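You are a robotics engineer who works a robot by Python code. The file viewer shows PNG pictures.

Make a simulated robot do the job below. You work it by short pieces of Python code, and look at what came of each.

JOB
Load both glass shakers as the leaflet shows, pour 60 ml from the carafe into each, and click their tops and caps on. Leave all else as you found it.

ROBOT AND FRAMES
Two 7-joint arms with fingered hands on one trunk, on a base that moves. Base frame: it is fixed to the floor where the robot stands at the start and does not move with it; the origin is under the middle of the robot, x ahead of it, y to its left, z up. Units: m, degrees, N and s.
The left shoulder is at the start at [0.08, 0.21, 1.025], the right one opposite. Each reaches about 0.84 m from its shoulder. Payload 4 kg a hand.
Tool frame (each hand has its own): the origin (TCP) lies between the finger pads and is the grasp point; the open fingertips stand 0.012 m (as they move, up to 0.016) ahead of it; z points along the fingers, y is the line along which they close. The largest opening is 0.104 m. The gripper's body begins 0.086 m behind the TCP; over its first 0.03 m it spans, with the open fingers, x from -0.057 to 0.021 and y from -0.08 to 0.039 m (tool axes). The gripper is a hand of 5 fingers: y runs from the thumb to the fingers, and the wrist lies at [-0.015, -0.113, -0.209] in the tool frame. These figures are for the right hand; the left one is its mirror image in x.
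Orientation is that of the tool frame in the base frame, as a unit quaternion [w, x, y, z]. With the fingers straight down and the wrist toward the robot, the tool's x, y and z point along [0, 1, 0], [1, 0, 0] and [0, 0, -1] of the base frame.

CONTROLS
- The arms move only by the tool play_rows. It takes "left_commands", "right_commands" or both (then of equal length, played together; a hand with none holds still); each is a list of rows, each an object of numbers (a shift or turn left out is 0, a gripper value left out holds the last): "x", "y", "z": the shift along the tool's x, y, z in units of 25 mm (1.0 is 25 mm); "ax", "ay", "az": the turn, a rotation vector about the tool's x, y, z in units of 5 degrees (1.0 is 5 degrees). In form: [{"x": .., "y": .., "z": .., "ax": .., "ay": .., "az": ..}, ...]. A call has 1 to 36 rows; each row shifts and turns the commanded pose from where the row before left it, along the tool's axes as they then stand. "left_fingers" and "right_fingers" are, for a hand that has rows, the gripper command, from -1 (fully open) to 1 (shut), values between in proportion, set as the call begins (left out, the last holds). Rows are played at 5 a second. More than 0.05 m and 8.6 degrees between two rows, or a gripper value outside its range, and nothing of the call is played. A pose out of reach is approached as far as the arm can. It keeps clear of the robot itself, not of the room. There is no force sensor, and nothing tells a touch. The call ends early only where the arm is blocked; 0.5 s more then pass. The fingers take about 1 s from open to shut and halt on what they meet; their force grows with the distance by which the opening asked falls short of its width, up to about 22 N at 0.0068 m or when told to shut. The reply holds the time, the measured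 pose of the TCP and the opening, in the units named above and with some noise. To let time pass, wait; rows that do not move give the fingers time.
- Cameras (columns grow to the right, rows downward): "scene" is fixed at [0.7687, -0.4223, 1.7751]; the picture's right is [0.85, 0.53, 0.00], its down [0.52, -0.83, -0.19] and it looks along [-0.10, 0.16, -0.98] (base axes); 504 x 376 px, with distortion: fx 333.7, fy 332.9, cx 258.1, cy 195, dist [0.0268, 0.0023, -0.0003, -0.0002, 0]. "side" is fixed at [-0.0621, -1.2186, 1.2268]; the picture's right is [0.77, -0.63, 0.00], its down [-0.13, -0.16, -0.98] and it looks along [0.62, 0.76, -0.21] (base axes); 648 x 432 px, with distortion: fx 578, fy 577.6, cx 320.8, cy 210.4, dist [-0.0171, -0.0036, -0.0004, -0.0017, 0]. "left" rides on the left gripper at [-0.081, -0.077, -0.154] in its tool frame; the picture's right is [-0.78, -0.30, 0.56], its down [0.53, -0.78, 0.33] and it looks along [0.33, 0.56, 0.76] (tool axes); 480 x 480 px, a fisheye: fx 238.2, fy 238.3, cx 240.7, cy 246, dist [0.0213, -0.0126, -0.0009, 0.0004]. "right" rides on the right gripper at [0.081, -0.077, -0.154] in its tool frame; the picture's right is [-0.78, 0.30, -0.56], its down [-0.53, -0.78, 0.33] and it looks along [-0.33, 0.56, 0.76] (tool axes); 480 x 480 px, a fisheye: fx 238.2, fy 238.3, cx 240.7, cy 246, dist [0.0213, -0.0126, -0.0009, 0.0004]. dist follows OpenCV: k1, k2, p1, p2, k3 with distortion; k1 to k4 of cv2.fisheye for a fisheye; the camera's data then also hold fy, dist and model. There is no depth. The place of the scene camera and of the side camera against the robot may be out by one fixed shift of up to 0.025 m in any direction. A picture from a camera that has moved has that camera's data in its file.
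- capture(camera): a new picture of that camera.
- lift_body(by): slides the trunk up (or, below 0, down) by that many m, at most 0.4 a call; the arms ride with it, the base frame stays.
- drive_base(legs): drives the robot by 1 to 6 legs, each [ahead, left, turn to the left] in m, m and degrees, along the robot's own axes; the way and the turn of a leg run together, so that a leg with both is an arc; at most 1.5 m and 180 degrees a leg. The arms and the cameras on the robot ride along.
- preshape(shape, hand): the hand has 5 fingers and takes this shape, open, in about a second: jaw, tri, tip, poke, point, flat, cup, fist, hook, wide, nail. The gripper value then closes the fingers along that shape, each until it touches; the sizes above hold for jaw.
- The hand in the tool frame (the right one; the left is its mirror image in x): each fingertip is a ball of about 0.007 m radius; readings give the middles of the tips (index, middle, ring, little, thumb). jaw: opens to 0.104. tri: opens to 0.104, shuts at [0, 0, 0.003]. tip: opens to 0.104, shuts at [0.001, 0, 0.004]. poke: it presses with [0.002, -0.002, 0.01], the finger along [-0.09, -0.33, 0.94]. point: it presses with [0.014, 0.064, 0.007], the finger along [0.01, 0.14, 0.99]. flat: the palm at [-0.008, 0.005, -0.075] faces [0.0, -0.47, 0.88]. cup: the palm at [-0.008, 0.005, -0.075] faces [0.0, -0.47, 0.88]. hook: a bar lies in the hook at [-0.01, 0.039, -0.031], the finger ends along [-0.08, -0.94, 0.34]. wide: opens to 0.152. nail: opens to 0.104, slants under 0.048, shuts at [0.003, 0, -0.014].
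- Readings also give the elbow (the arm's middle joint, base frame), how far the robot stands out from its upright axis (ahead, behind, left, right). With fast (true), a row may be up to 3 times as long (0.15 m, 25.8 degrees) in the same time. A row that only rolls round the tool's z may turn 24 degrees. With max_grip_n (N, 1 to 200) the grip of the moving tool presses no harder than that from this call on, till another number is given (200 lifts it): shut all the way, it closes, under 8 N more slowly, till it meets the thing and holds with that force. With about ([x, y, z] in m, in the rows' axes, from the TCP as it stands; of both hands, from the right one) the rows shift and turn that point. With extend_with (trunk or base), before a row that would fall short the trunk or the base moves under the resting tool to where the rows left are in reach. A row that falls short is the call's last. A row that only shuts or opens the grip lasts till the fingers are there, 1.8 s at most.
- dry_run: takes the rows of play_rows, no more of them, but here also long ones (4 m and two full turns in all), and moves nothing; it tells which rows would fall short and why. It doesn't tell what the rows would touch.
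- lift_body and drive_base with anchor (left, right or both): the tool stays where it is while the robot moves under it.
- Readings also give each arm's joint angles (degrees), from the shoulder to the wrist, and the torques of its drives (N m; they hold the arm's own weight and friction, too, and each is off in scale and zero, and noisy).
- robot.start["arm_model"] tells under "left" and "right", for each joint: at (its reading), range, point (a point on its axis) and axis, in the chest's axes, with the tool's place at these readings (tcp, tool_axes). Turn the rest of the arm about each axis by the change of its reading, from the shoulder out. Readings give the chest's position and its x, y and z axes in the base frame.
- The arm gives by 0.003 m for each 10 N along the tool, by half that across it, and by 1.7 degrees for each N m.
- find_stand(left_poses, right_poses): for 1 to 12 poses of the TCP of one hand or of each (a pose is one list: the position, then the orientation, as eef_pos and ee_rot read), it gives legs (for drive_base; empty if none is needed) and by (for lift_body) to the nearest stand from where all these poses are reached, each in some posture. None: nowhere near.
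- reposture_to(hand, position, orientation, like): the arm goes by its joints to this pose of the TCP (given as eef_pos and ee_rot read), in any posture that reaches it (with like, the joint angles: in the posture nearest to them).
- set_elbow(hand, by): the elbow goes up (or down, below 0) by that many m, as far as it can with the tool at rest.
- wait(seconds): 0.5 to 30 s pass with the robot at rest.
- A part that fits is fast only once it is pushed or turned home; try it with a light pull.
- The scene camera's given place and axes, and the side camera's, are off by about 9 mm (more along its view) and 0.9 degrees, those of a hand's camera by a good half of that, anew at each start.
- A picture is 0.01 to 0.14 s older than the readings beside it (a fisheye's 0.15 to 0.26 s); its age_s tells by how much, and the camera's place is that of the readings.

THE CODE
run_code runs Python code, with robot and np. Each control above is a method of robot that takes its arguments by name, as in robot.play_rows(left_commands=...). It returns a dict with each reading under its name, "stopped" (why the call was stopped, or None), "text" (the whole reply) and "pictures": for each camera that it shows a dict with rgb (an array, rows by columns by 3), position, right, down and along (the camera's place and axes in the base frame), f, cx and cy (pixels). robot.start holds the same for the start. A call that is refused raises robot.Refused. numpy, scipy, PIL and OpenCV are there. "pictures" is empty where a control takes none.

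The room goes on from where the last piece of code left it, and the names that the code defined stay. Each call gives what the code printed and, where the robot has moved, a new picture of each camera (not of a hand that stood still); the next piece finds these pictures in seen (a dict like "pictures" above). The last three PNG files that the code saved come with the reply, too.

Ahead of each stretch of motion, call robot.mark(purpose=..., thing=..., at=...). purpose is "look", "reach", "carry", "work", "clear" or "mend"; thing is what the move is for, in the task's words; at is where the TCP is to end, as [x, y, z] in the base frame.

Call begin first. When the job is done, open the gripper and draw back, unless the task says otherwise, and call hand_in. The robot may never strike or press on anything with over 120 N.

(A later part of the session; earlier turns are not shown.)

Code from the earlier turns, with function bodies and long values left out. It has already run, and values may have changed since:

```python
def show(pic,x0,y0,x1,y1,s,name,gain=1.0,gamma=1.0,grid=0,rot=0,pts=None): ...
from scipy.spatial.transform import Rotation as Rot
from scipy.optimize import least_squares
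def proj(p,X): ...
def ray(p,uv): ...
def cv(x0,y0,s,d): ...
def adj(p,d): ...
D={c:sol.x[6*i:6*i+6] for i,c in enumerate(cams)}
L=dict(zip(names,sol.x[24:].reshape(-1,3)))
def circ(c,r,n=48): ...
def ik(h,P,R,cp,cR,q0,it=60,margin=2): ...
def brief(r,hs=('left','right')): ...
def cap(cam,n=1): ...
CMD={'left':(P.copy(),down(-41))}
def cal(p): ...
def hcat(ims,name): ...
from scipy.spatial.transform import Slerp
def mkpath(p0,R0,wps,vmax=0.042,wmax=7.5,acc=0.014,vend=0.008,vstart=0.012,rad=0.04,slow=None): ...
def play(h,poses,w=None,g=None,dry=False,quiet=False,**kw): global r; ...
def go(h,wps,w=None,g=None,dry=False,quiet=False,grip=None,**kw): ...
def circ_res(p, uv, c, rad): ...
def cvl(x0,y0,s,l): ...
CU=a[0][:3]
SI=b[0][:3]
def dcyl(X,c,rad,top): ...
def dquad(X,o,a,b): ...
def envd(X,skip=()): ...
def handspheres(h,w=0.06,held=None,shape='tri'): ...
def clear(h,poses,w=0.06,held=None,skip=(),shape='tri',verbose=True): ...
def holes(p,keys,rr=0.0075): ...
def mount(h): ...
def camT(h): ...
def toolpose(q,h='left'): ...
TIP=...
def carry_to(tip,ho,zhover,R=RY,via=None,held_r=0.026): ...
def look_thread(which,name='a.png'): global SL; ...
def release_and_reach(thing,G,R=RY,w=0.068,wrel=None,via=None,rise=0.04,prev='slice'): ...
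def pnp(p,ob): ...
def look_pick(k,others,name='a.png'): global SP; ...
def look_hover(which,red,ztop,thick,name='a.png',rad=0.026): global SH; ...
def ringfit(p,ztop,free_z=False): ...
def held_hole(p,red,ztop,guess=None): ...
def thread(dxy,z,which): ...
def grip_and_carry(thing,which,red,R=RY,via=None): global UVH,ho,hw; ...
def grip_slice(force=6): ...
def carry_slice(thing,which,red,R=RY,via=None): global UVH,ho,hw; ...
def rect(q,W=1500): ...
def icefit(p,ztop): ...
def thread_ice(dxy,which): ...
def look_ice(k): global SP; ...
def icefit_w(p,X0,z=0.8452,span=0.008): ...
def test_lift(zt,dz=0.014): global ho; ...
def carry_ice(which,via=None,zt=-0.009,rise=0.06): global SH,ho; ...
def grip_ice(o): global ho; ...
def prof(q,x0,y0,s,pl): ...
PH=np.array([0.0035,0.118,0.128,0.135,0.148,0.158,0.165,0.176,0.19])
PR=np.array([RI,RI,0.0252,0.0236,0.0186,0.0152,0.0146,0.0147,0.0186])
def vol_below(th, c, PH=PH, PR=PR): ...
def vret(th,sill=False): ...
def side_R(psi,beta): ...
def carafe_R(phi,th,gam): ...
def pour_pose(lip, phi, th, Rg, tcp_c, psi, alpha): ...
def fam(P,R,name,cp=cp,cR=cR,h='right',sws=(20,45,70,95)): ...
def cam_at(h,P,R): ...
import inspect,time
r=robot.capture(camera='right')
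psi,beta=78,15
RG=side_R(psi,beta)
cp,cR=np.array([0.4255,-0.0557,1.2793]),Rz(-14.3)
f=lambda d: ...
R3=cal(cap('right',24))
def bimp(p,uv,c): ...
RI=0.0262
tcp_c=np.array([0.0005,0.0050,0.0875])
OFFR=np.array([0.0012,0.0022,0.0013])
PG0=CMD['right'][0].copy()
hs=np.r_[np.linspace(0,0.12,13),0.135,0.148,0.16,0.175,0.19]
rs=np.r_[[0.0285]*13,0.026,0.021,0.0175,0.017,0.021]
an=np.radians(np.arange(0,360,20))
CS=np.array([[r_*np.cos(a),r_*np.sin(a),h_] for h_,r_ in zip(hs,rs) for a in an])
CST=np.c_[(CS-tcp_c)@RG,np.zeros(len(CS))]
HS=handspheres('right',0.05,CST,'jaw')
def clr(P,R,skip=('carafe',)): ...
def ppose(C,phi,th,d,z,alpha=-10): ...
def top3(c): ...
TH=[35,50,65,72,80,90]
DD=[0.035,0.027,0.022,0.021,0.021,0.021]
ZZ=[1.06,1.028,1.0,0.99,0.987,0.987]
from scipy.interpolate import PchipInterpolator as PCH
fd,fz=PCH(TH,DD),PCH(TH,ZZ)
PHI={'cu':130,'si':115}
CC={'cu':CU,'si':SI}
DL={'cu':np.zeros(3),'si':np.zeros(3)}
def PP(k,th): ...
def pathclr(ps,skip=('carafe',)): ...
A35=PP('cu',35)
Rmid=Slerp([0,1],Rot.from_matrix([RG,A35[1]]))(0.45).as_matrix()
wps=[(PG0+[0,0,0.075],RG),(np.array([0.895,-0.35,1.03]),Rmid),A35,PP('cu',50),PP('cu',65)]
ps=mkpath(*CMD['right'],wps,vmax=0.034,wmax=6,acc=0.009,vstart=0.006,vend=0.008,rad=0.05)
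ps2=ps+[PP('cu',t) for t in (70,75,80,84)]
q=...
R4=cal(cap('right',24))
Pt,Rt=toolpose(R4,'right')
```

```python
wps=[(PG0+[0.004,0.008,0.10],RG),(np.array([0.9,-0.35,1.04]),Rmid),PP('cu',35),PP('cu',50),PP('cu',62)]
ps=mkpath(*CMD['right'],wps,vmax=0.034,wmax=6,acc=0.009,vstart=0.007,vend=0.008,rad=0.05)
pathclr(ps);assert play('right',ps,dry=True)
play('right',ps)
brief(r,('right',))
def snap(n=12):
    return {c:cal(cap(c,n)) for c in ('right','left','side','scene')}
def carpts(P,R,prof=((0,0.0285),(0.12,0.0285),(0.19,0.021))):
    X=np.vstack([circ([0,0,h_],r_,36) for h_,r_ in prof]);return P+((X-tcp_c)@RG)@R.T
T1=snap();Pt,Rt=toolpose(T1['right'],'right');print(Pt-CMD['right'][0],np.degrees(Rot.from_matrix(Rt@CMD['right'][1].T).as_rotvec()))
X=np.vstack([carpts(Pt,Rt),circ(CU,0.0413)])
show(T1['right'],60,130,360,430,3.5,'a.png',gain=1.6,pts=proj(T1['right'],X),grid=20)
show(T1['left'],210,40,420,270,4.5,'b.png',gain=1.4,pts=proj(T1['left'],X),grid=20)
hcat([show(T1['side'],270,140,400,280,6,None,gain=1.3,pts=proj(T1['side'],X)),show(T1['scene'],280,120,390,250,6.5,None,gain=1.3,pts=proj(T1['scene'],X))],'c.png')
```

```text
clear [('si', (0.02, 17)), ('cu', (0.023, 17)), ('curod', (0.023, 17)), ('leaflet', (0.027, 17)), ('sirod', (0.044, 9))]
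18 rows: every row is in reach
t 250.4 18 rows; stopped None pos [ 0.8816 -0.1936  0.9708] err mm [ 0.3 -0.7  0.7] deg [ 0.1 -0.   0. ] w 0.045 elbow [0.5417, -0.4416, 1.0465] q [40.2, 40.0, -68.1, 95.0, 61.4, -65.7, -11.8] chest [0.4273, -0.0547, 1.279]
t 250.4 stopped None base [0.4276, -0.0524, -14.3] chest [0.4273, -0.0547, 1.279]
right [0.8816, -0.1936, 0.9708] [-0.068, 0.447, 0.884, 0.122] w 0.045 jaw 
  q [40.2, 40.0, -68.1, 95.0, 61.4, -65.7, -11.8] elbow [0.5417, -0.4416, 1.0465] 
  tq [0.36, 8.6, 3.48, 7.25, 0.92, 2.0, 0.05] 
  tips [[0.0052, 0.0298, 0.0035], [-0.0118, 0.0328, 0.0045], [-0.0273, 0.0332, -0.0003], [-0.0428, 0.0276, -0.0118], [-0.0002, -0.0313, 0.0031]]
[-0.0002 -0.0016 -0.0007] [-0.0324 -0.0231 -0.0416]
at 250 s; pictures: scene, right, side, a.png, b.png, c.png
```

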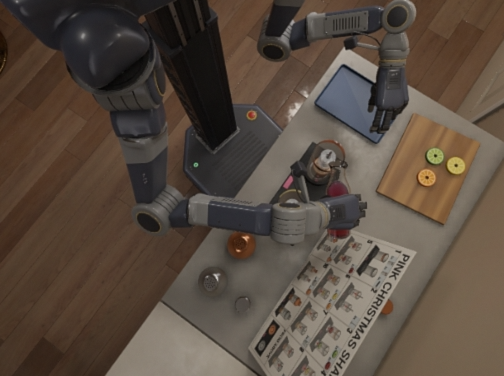

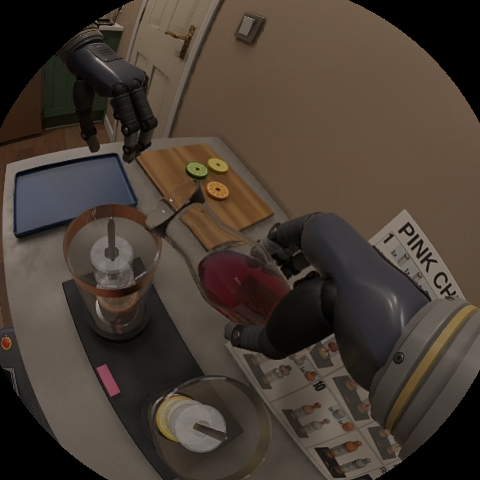

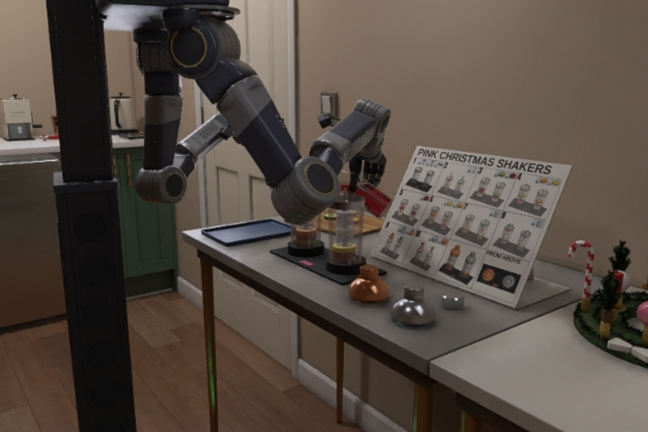

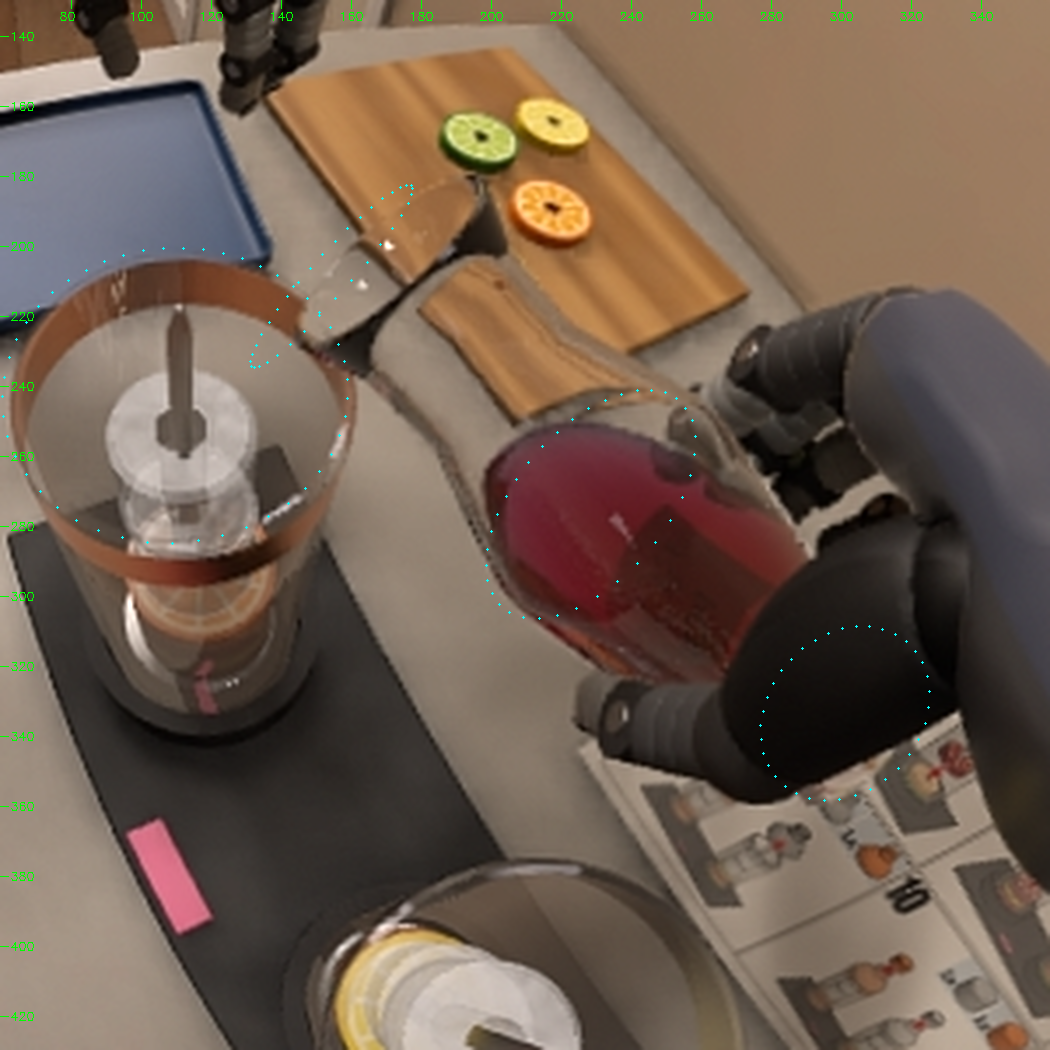

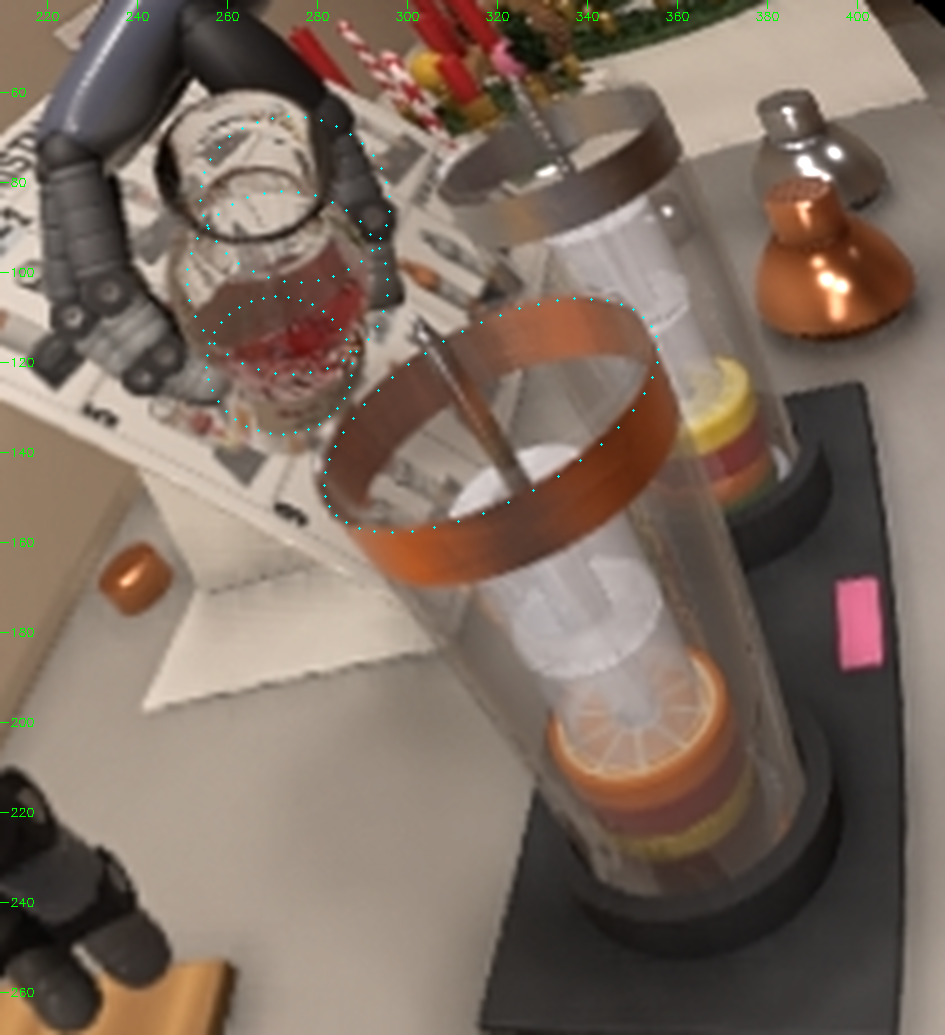

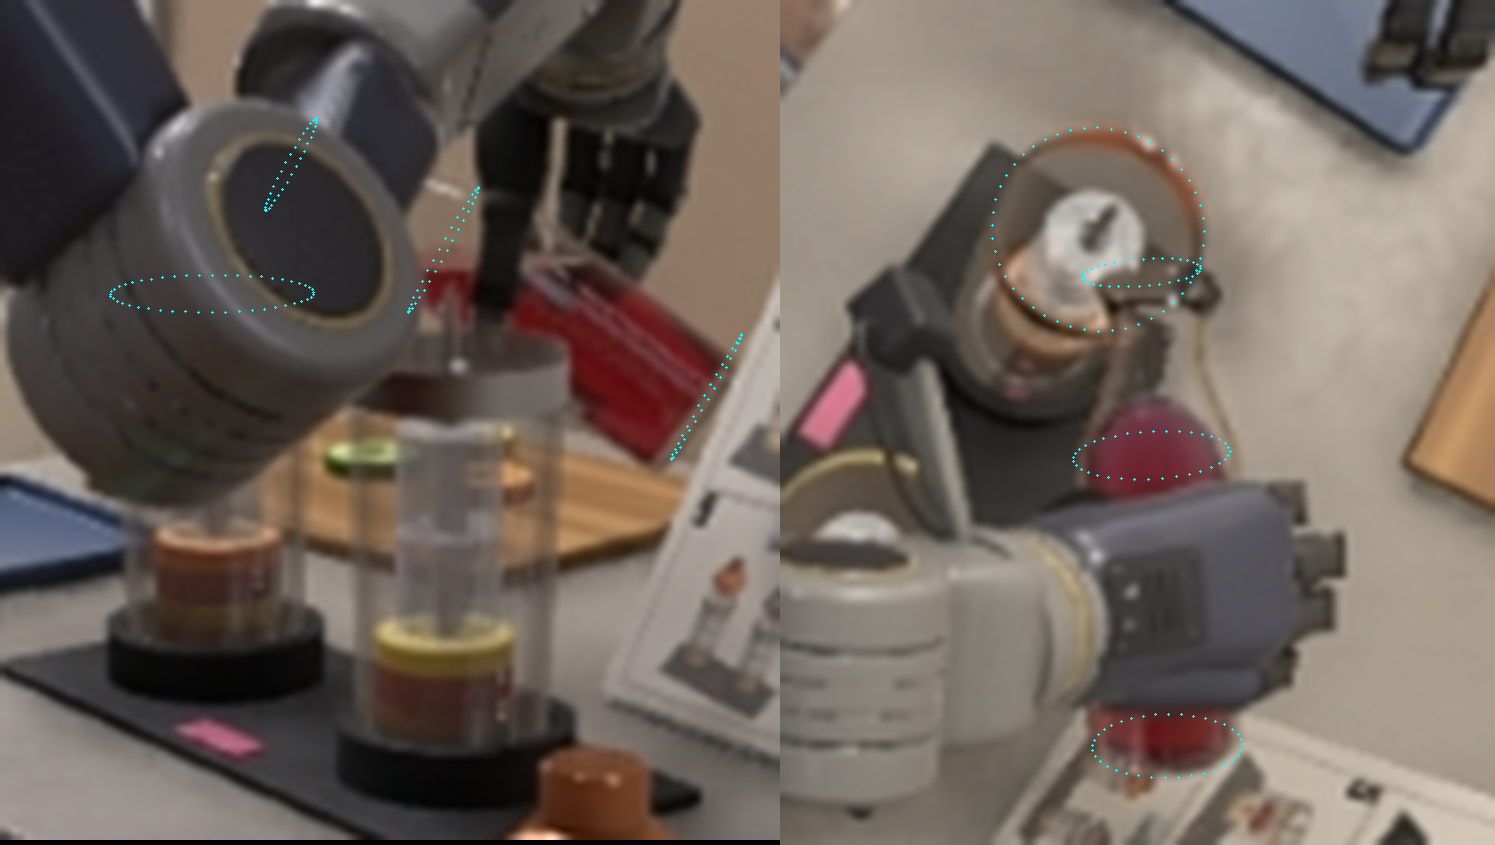

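```python
T1=snap(20)
show(T1['right'],135,170,215,250,12,'a.png',gain=1.6,grid=10)
show(T1['left'],235,50,305,145,11,'b.png',gain=1.4,grid=10)
hcat([show(T1['side'],335,160,400,225,12,None,gain=1.5,grid=10),show(T1['scene'],320,150,360,245,9,None,gain=1.4,grid=10)],'c.png')
```

```text
at 250 s; pictures: a.png, b.png, c.png
```

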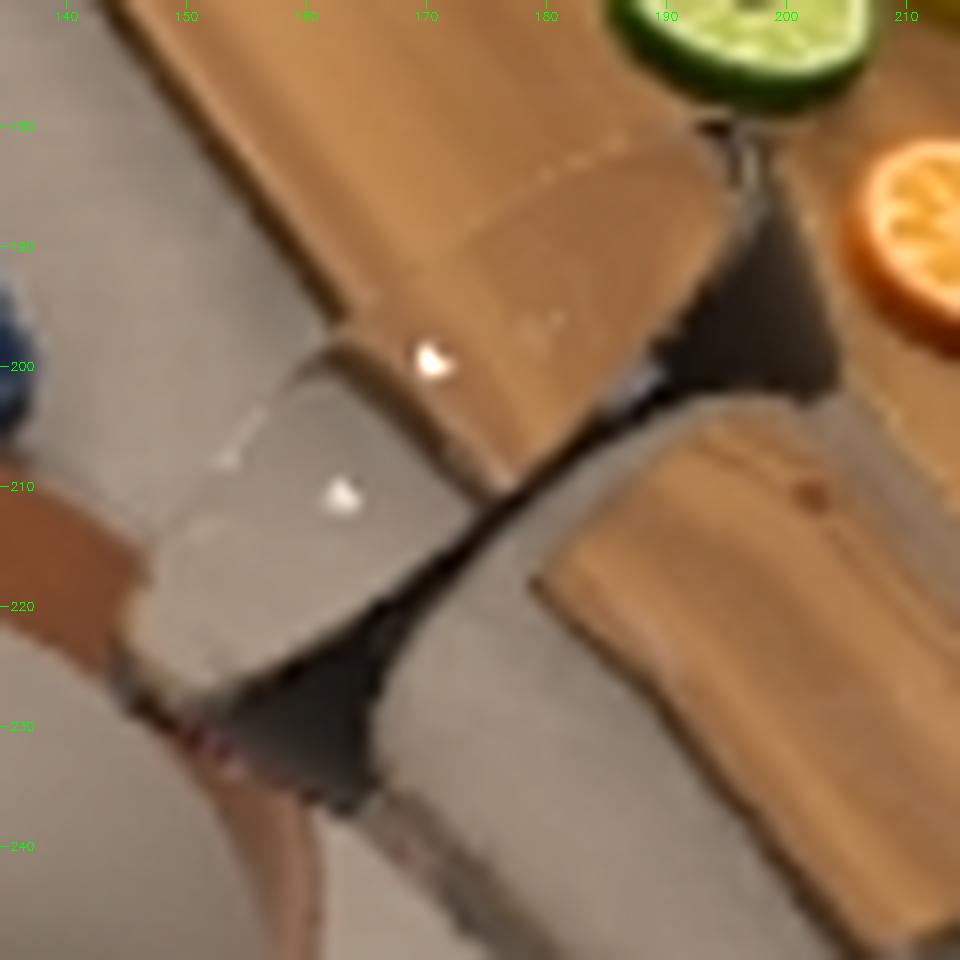

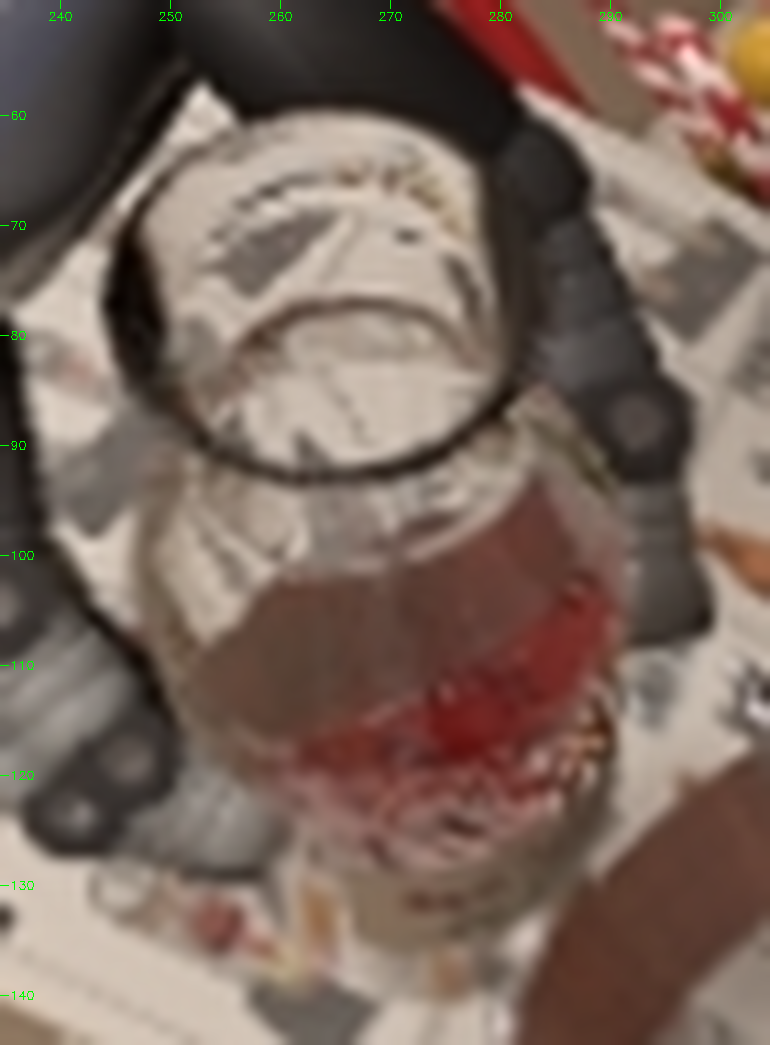

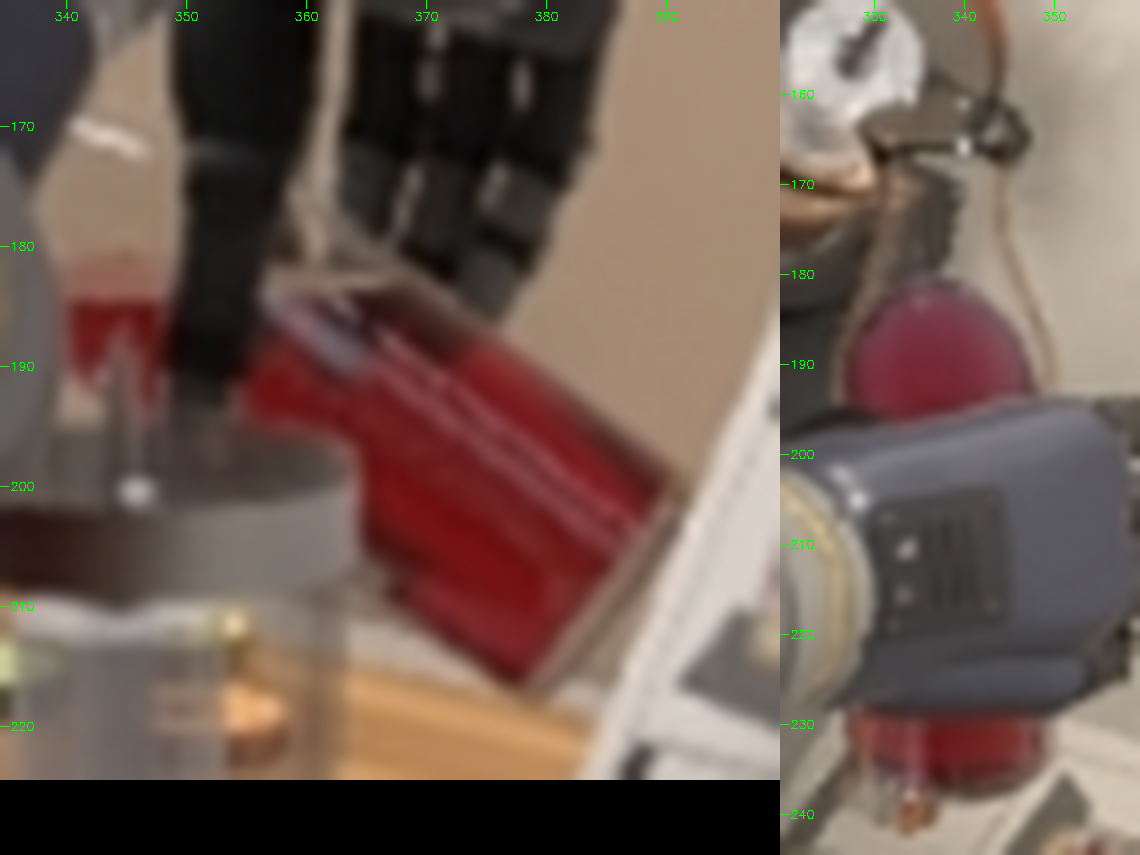

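```python
p=T1['right']
show(p,0,140,240,380,5,'a.png',gain=1.5,grid=20,pts=proj(p,np.array([L[k] for k in ('G2','O2','Y2','Mnl','Mfl','pink','Lbl','tc')]+[TIP['cu']])))
show(p,130,200,430,480,4,'b.png',gain=1.5,grid=20,pts=proj(p,np.vstack([[L[k] for k in ('Lbl','Ltl','Mnr')],TIP['si'],circ(SI,0.0413)])))
```

```text
at 250 s; pictures: a.png, b.png
```

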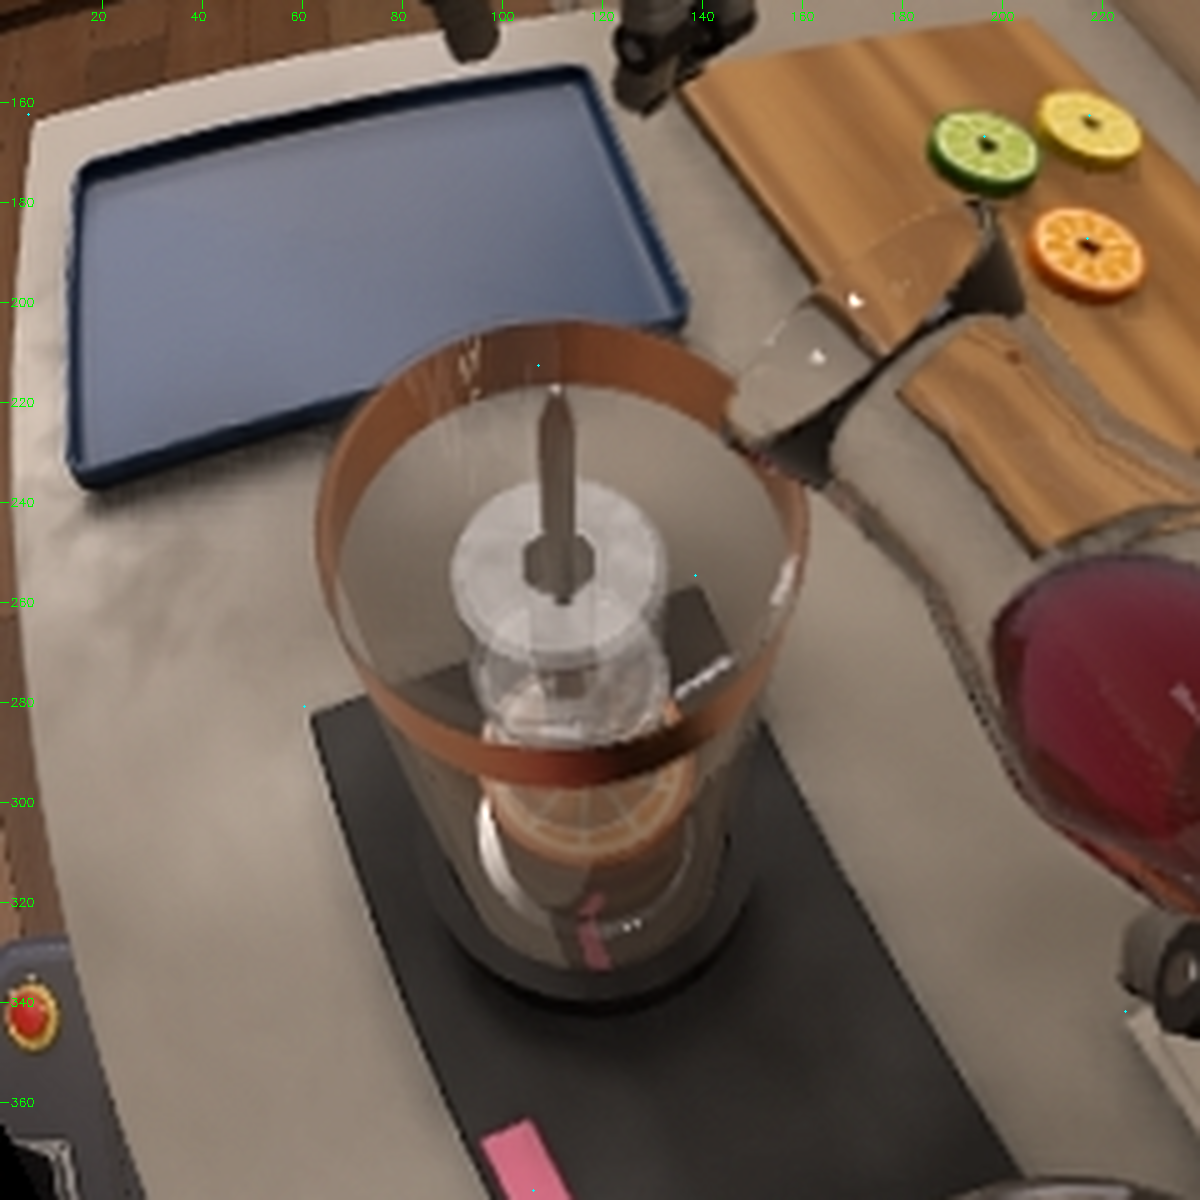

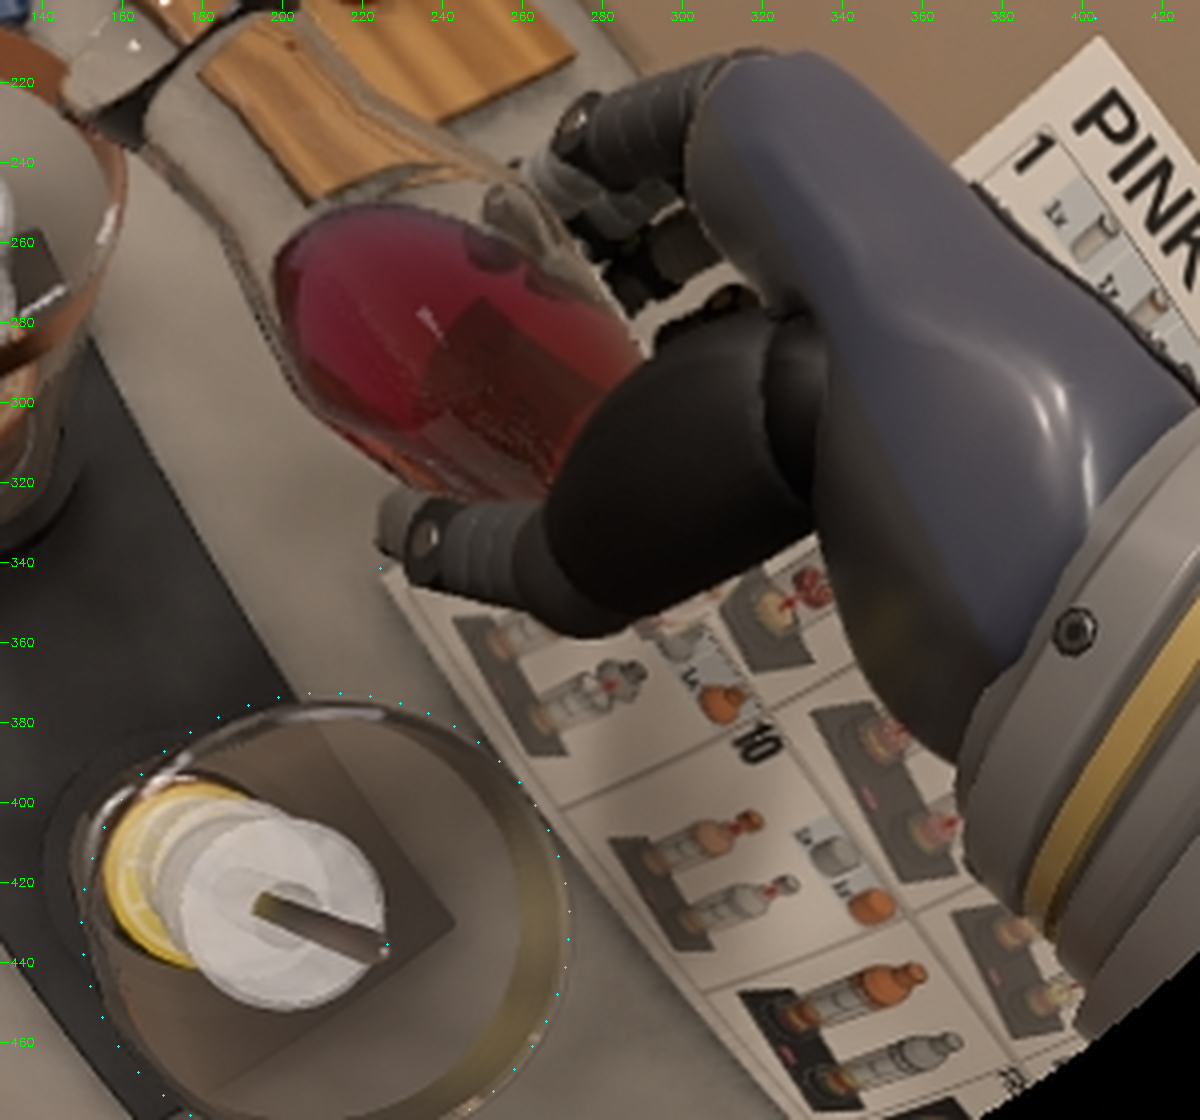

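```python
obT={**cv(0,140,5,{'tc':(34,122),'G2':(987,146),'O2':(1089,247),'Y2':(1091,124),'Mnl':(310,719),'Mfl':(700,585)}),**cv(130,200,4,{'Ltl':(1098,33),'Lbl':(380,578),'Mfr':(456,922)})}
rimcu=cvl(0,140,5,[(315,530),(340,440),(420,355),(560,317),(690,350),(810,520),(780,630),(680,715),(560,746),(430,710),(340,625)])
rimsi=cvl(130,200,4,[(345,700),(450,730),(530,800),(572,920),(540,1045),(200,740),(110,810)])
pT=T1['right'];XT=np.array([L[k] for k in obT]);uvT=np.array(list(obT.values()))
def fT(d):
    q=adj(pT,d);return np.r_[((proj(q,XT)-uvT)/0.4).ravel(),circ_res(q,rimcu,CU,0.0413)/0.7,circ_res(q,rimsi,SI,0.0413)/0.9,d[:3]/0.003,d[3:]/np.radians(0.4)]
s=least_squares(fT,np.zeros(6),x_scale=0.001,loss='soft_l1');print(np.round(s.x,4),np.round(s.fun,1));dT=s.x.copy();pTr=adj(pT,dT)
print('shift world',pTr['position']-pT['position'],'D total',D['right']+dT)
def circ3(c,ax,r_,n=240):
    ax=ax/np.linalg.norm(ax);u=np.cross(ax,[0,0,1.]) if abs(ax[2])<0.99 else np.array([1.,0,0]);u=u-ax*(u@ax);u/=np.linalg.norm(u);v=np.cross(ax,u);a=np.linspace(0,2*np.pi,n,endpoint=False)
    return c+r_*(np.outer(np.cos(a),u)+np.outer(np.sin(a),v))
def c3res(p,uv,c,ax,r_):
    C=proj(p,circ3(c,ax,r_));n=len(C);out=[]
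    for u in np.atleast_2d(uv):
        d=np.linalg.norm(C-u,axis=1);i=d.argmin();t=C[(i+1)%n]-C[i-1];nn=np.array([t[1],-t[0]])/np.linalg.norm(t);out.append((u-C[i])@nn)
    return np.array(out)
def silres(p,uv,o,ax,r_):
    d=ray(p,uv);n=np.cross(d,ax);n/=np.linalg.norm(n,axis=1)[:,None];w=o-p['position']
    return (np.abs(n@w)-r_)/np.linalg.norm(w)*p['f']
def axv(th,ph): return np.array([np.sin(np.radians(th))*np.cos(np.radians(ph)),np.sin(np.radians(th))*np.sin(np.radians(ph)),np.cos(np.radians(th))])
mL=cvl(235,50,11,[(103,290),(125,210),(200,142),(340,108),(450,135),(535,300),(510,405),(440,455),(330,484),(230,470),(140,400)])
mR=cvl(135,170,12,[(112,680),(150,550),(250,412),(460,238),(600,145),(735,120),(762,165)])
sS=cvl(335,160,12,[(520,350),(600,410),(670,468),(440,640),(505,685)])
bS=cvl(335,160,12,[(685,487),(530,700)])
mC=cvl(320,150,9,[(857-780,130),(1030-780,135)])
sC=cvl(320,150,9,[(832-780,380),(1056-780,380),(845-780,735),(1056-780,730)])
sL=cvl(235,50,11,[(135,560),(628,580)])
sR=cvl(130,200,4,[(560,212),(610,300),(330,425),(390,470)])
def fc(x):
    m=x[:3];ax=axv(x[3],x[4]);o=m-0.19*ax
    return np.r_[c3res(T1['left'],mL,m,ax,x[5])/0.4,c3res(pTr,mR,m,ax,x[5])/0.6,silres(T1['side'],sS,o,ax,0.0283)/0.4,c3res(T1['side'],bS,o,ax,0.0275)/0.5,c3res(T1['scene'],mC,m,ax,x[5])/0.4,silres(T1['scene'],sC,o,ax,0.0283)/0.4,silres(T1['left'],sL,o,ax,0.0283)/0.6,silres(pTr,sR,o,ax,0.0283)/0.8]
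Pt,Rt=toolpose(T1['right'],'right');ax0=Rt@RG.T@[0,0,1.];m0=Pt+Rt@RG.T@(np.array([0,0,0.19])-tcp_c)
s=least_squares(fc,np.r_[m0,58,130,0.021],x_scale=[.001]*3+[1,1,.001],loss='soft_l1');print(np.round(s.x,4),np.round(s.fun,1));print('nominal',m0,np.degrees(np.arccos(ax0[2])))
xc1=s.x.copy();m=xc1[:3];ax=axv(*xc1[3:5]);print('tool frame: mouth',Rt.T@(m-Pt),'axis',Rt.T@ax,'nominal',RG.T@(np.array([0,0,0.19])-tcp_c),RG.T@[0,0,1.])
```

```text
[-0.0013 -0.0021 -0.0017  0.0043  0.001  -0.0025] [-1.1 -1.4  0.6  0.1  0.8  0.8  0.6  0.5  0.1 -1.8 -0.   0.5 -1.8 -0.5  1.4 -1.1  0.1 -0.1  0.1  0.  -0.9 -0.8 -0.2 -1.1 -1.3 -0.7 -1.1  0.8  0.5 -0.7 -0.1  0.1  0.1 -0.1 -0.4 -4.7 -0.4 -0.7 -0.6  0.6  0.1 -0.4]
shift world [-0.0014  0.0019  0.0019] D total [-0.0056 -0.0066 -0.0084  0.0057 -0.0038 -0.0008]
[  0.8304  -0.1308   1.0336  55.2885 129.1536   0.0208] [-0.3 -1.2 -0.4  0.3  0.5  5.   0.2  0.5 -0.2 -0.8  0.3 -2.6 -0.6 -0.9  1.   0.6  3.3  1.5 -0.  -0.3 -1.6 -0.6 -1.   0.2 -0.2 -1.9 -3.2  1.3  0.4 -0.   1.4 -0.9 -0.5  1.4 -0.6  0.8 -0. ]
nominal [ 0.8243 -0.1271  1.0219] 62.03971100904846
tool frame: mouth [ 0.0939  0.0051 -0.0437] axis [ 0.9297  0.0318 -0.3669] nominal [ 0.0977  0.0006 -0.0314] [ 0.9659  0.     -0.2588]
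at 250 s; pictures: none, as the robot has not moved
```

```python
ANOM=RG.T@np.array([0,0,1.]);MNOM=RG.T@(np.array([0,0,0.19])-tcp_c)
def rot_between(a,b):
    v=np.cross(a,b);s_=np.linalg.norm(v);return Rot.from_rotvec(v/max(s_,1e-12)*np.arctan2(s_,a@b)).as_matrix()
def sethold(m_t,a_t):
    global HOLD,HS
    a_t=a_t/np.linalg.norm(a_t);Q=rot_between(a_t,ANOM);HOLD=(m_t.copy(),a_t,Q)
    X=((CS-[0,0,0.19])@RG)@Q+m_t
    HS=handspheres('right',0.05,np.c_[X,np.zeros(len(X))],'jaw')
def PP(k,th,d=None,z=None):
    phi=PHI[k];C=CC[k];d=float(fd(th)) if d is None else d;z=float(fz(th)) if z is None else z
    lip=np.array([C[0]-d*np.cos(np.radians(phi)),C[1]-d*np.sin(np.radians(phi)),z])
    _,R,o,Rc=pour_pose(lip,phi,th,RG,tcp_c,psi,-10);mouth=o+0.19*Rc[:,2]
    Rt=R@HOLD[2];return mouth-Rt@HOLD[0]+DL[k],Rt
Pc,Rc_=CMD['right'];sethold(Rc_.T@(m-Pc),Rc_.T@ax)
print(PP('cu',55.3)[0]-Pc)
wps=[PP('cu',62),PP('cu',68)]
ps=mkpath(*CMD['right'],wps,vmax=0.02,wmax=3.5,acc=0.008,vstart=0.007,vend=0.007)
pathclr(ps);pathclr([PP('cu',t) for t in (72,76,80,83)]);assert play('right',ps,dry=True)
robot.mark(purpose='work',thing='pour 60 ml from the carafe into the copper shaker',at=PP('cu',80)[0].tolist())
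play('right',ps);brief(r,('right',))
T2=snap(20)
def ovl(T,m,ax,extra=None):
    X=np.vstack([circ3(m,ax,0.0208,36),circ3(m-0.07*ax,ax,0.0283,36),circ3(m-0.19*ax,ax,0.0283,36)])
    return X if extra is None else np.vstack([X,extra])
Pc,Rc_=CMD['right'];X=ovl(T2,Pc+Rc_@HOLD[0],Rc_@HOLD[1])
show(T2['right'],135,165,225,250,11,'a.png',gain=1.6,grid=10,pts=proj(adj(T2['right'],dT),X))
show(T2['left'],235,60,315,155,11,'b.png',gain=1.4,grid=10,pts=proj(T2['left'],X))
hcat([show(T2['side'],335,155,400,225,12,None,gain=1.5,grid=10,pts=proj(T2['side'],X)),show(T2['scene'],320,150,360,245,9,None,gain=1.4,grid=10,pts=proj(T2['scene'],X))],'c.png')
```

```text
[-0.0023  0.0028  0.0003]
clear [('cu', (0.018, 5)), ('si', (0.019, 1)), ('curod', (0.02, 5)), ('leaflet', (0.026, 0)), ('sirod', (0.048, 5))]
clear [('cu', (0.016, 1)), ('si', (0.02, 0)), ('curod', (0.02, 3)), ('leaflet', (0.03, 0)), ('sirod', (0.048, 0))]
6 rows: every row is in reach
t 251.9 6 rows; stopped None pos [ 0.8817 -0.1926  0.9688] err mm [-0.3  1.  -0.4] deg [ 0.  -0.2  0.1] w 0.0435 elbow [0.5357, -0.4403, 1.0452] q [41.7, 38.9, -73.8, 101.8, 47.8, -62.9, -10.0] chest [0.4273, -0.0546, 1.2788]
t 251.9 stopped None base [0.4276, -0.0524, -14.3] chest [0.4273, -0.0546, 1.2788]
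right [0.8817, -0.1926, 0.9688] [0.035, 0.436, 0.896, 0.08] w 0.0435 jaw 
  q [41.7, 38.9, -73.8, 101.8, 47.8, -62.9, -10.0] elbow [0.5357, -0.4403, 1.0452] 
  tq [0.07, 7.79, 3.52, 7.78, 0.28, 2.21, 0.03] 
  tips [[0.0063, 0.0296, 0.0044], [-0.0108, 0.0333, 0.0042], [-0.0275, 0.0326, 0.0008], [-0.0425, 0.026, -0.012], [0.002, -0.0319, 0.0034]]
at 253 s; pictures: scene, right, side, a.png, b.png, c.png
```

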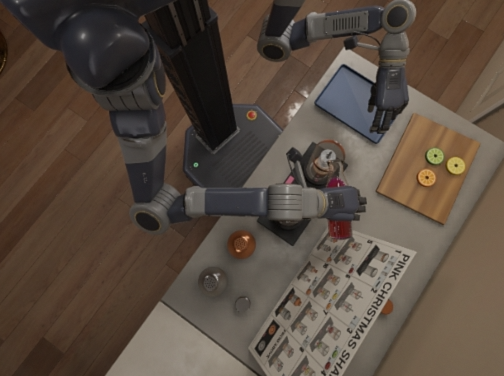

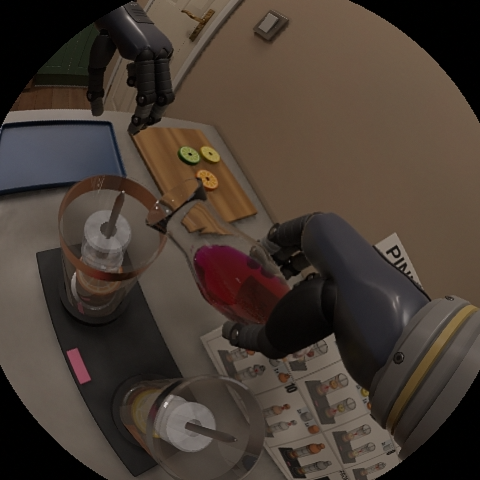

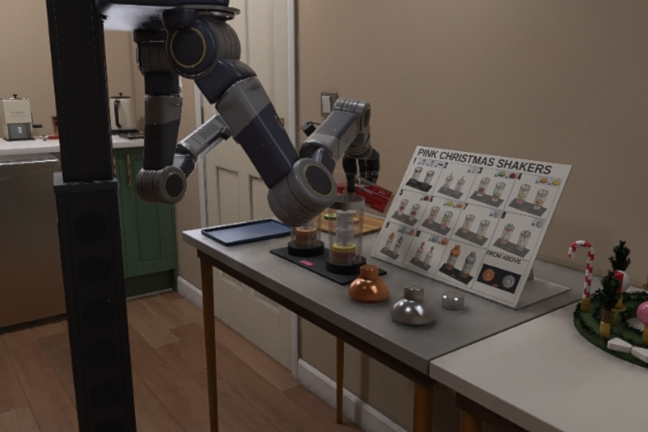

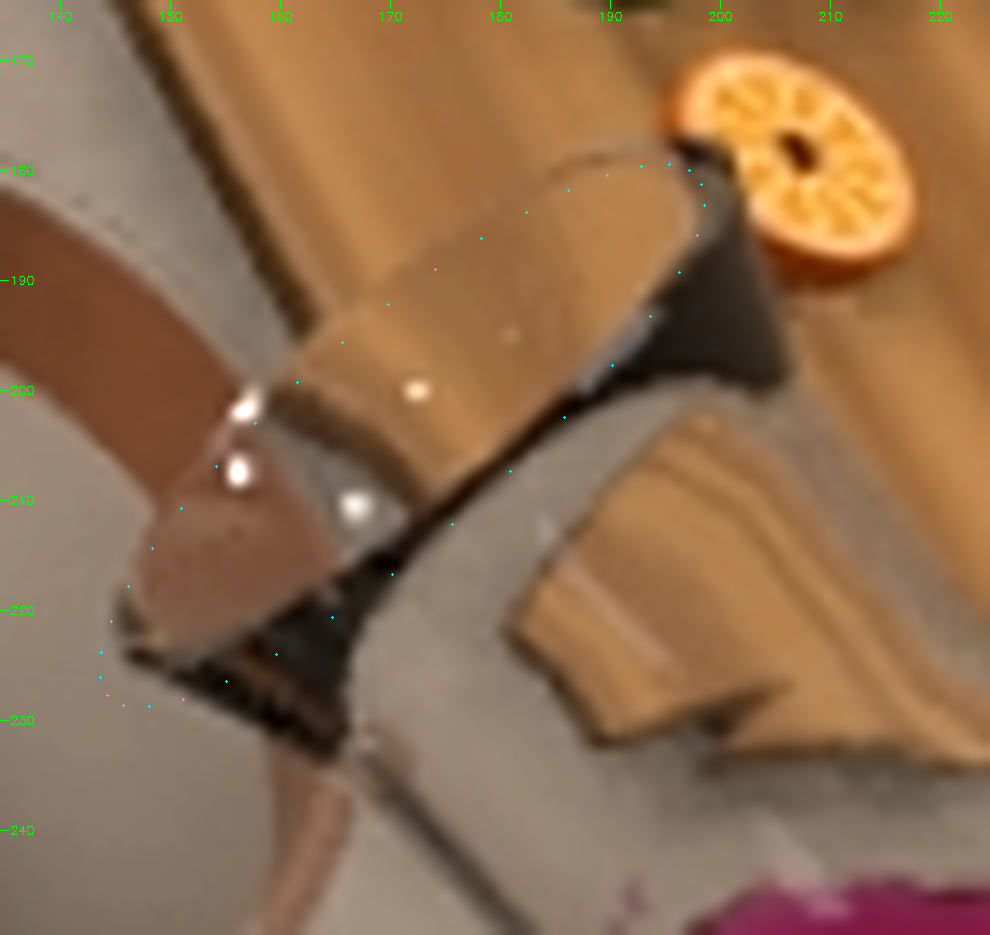

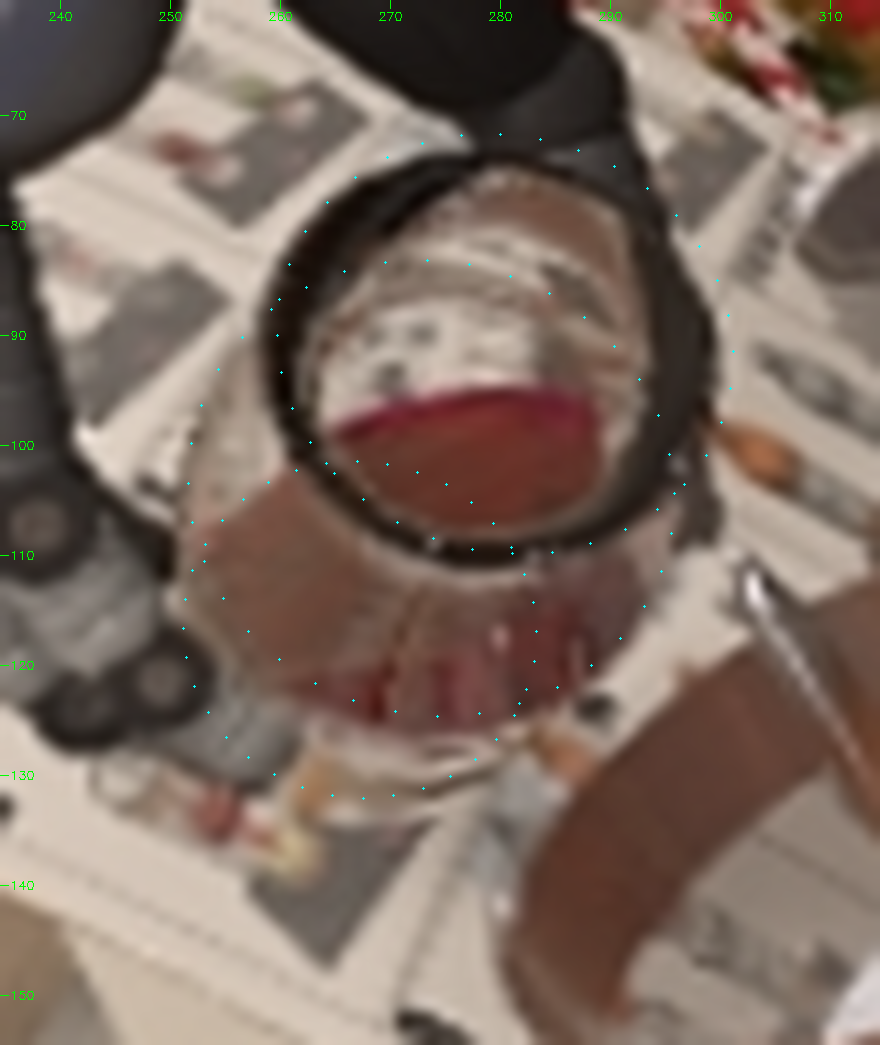

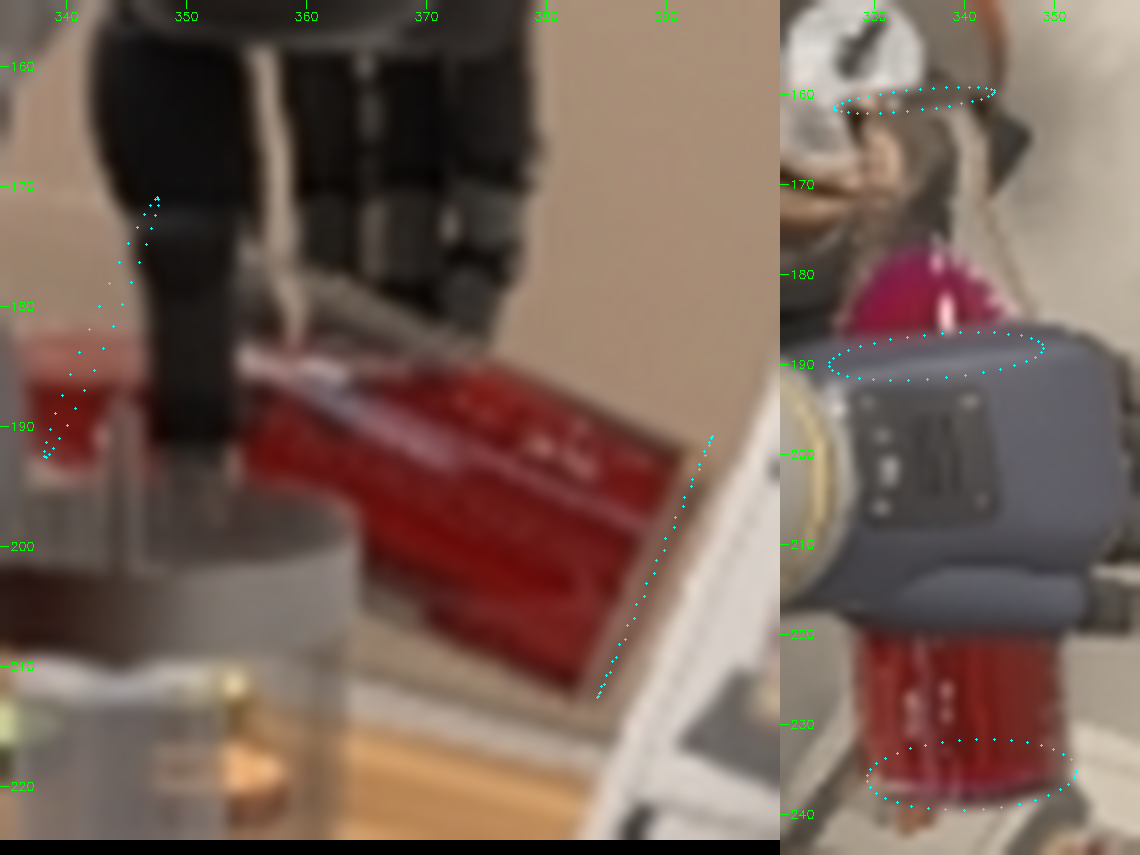

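```python
mL=cvl(235,60,11,[(257,345),(275,265),(350,190),(480,150),(590,170),(716,340),(690,460),(600,543),(480,570),(370,535),(285,445)])
mR=cvl(135,165,11,[(116,620),(150,515),(240,405),(400,270),(560,165),(715,142),(742,180)])
sS=cvl(335,155,12,[(500,368),(600,408),(690,447),(470,652),(570,697)])
bS=cvl(335,155,12,[(706,462),(592,705)])
sC=cvl(320,150,9,[(850-780,680),(1066-780,680),(855-780,760),(1068-780,750)])
p2r=adj(T2['right'],dT)
def fc(x):
    m=x[:3];ax=axv(x[3],x[4]);o=m-0.19*ax
    return np.r_[c3res(T2['left'],mL,m,ax,x[5])/0.4,c3res(p2r,mR,m,ax,x[5])/0.6,silres(T2['side'],sS,o,ax,0.0283)/0.4,c3res(T2['side'],bS,o,ax,0.0275)/0.5,silres(T2['scene'],sC,o,ax,0.0283)/0.4]
s=least_squares(fc,np.r_[Pc+Rc_@HOLD[0],67,130,0.021],x_scale=[.001]*3+[1,1,.001],loss='soft_l1');print(np.round(s.x,4),np.round(s.fun,1));xc2=s.x.copy()
m=xc2[:3];ax=axv(*xc2[3:5]);print('pred mouth',Pc+Rc_@HOLD[0])
def lipof(m,ax,r_=0.0195):
    dn=np.array([0,0,-1.]);dn=dn-ax*(dn@ax);return m+r_*dn/np.linalg.norm(dn)
print('lip',lipof(m,ax),'rel CU',lipof(m,ax)-CU)
def wl_side(p,uv,o,ax,R_=0.0283):
    out=[]
    for d in ray(p,uv):
        w=p['position']-o;dp=d-ax*(d@ax);wp=w-ax*(w@ax);a,b,c=dp@dp,2*dp@wp,wp@wp-R_**2;t=(-b-np.sqrt(max(b*b-4*a*c,0)))/(2*a);out.append(p['position']+t*d)
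    return np.array(out)
PR2=PR*np.where(PH<0.12,RI/0.0263,1)
for T,x,uv in ((T1,xc1,cvl(335,160,12,[(100,301),(150,301)])),(T2,xc2,cvl(335,155,12,[(50,384),(120,385)]))):
    a_=axv(*x[3:5]);o=x[:3]-0.19*a_;W=wl_side(T['side'],uv,o,a_,0.027);print(W,(W-o)@a_,vol_below(x[3],W[:,2].mean()-o[2],PH,PR2))
print('V0',np.pi*RI**2*(0.105-0.0035)*1e6,[ (t,round(vret(t)),round(vret(t,True))) for t in (72,74,75,76,77,78,79,80,81,82)])
```

```text
[  0.8239  -0.1209   1.0139  66.9146 128.7299   0.0208] [ 0.5  0.4  1.9  0.8 -1.1 -0.9  0.2  0.4 -0.5 -0.2  0.8  1.6 -0.3 -0.6 -0.2 -1.1 -1.1 -3.8 -1.6 -0.5 -0.1 -1.4 -1.6  0.9  0.8  0.8  0.7  0.9  0.3]
pred mouth [ 0.8224 -0.1231  1.0135]
lip [ 0.8191 -0.115   0.996 ] rel CU [ 0.0153 -0.014   0.0276]
[[ 0.8467 -0.1922  0.9852]
 [ 0.8524 -0.2006  0.9857]] [0.1148 0.1068] 218.69445680271377
[[ 0.8411 -0.1837  0.9801]
 [ 0.8491 -0.1954  0.9806]] [0.1218 0.109 ] 212.77755027336102
V0 218.88625840471306 [(72, 255, 255), (74, 240, 240), (75, 230, 231), (76, 220, 222), (77, 207, 212), (78, 193, 200), (79, 179, 188), (80, 164, 175), (81, 149, 162), (82, 134, 149)]
at 253 s; pictures: none, as the robot has not moved
```

```python
Pc,Rc_=CMD['right'];sethold(Rc_.T@(m-Pc),Rc_.T@ax)
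DL['cu']=np.zeros(3)
ps=[PP('cu',t) for t in (68.5,71,73.5,75.5,77,78)]
pathclr(ps);assert play('right',ps,dry=True)
play('right',ps)
seq=[]
t0=time.time()
for i in range(4):
    seq.append((time.time()-t0,cal(cap('left',1)),cal(cap('right',1))))
print([round(s_[0],2) for s_ in seq])
hcat([show(s_[1],250,70,400,260,2.6,None,gain=1.4) for s_ in seq],'a.png')
T3=snap(8)
show(T3['left'],240,60,410,260,5,'b.png',gain=1.4,grid=10)
show(T3['right'],30,130,300,350,4.5,'c.png',gain=1.6,grid=20)
```

```text
clear [('cu', (0.016, 3)), ('si', (0.019, 0)), ('curod', (0.02, 5)), ('leaflet', (0.028, 0)), ('sirod', (0.047, 0))]
6 rows: every row is in reach
t 254.2 6 rows; stopped None pos [ 0.8827 -0.1954  0.9819] err mm [-1.4  1.5  1. ] deg [-0.1  0.1  0.1] w 0.0436 elbow [0.539, -0.4402, 1.0423] q [41.3, 38.9, -76.6, 107.1, 36.5, -63.5, -8.8] chest [0.4272, -0.0546, 1.2788]
[0.0, 13.5, 28.5, 41.49]
at 258 s; pictures: scene, right, side, a.png, b.png, c.png
```

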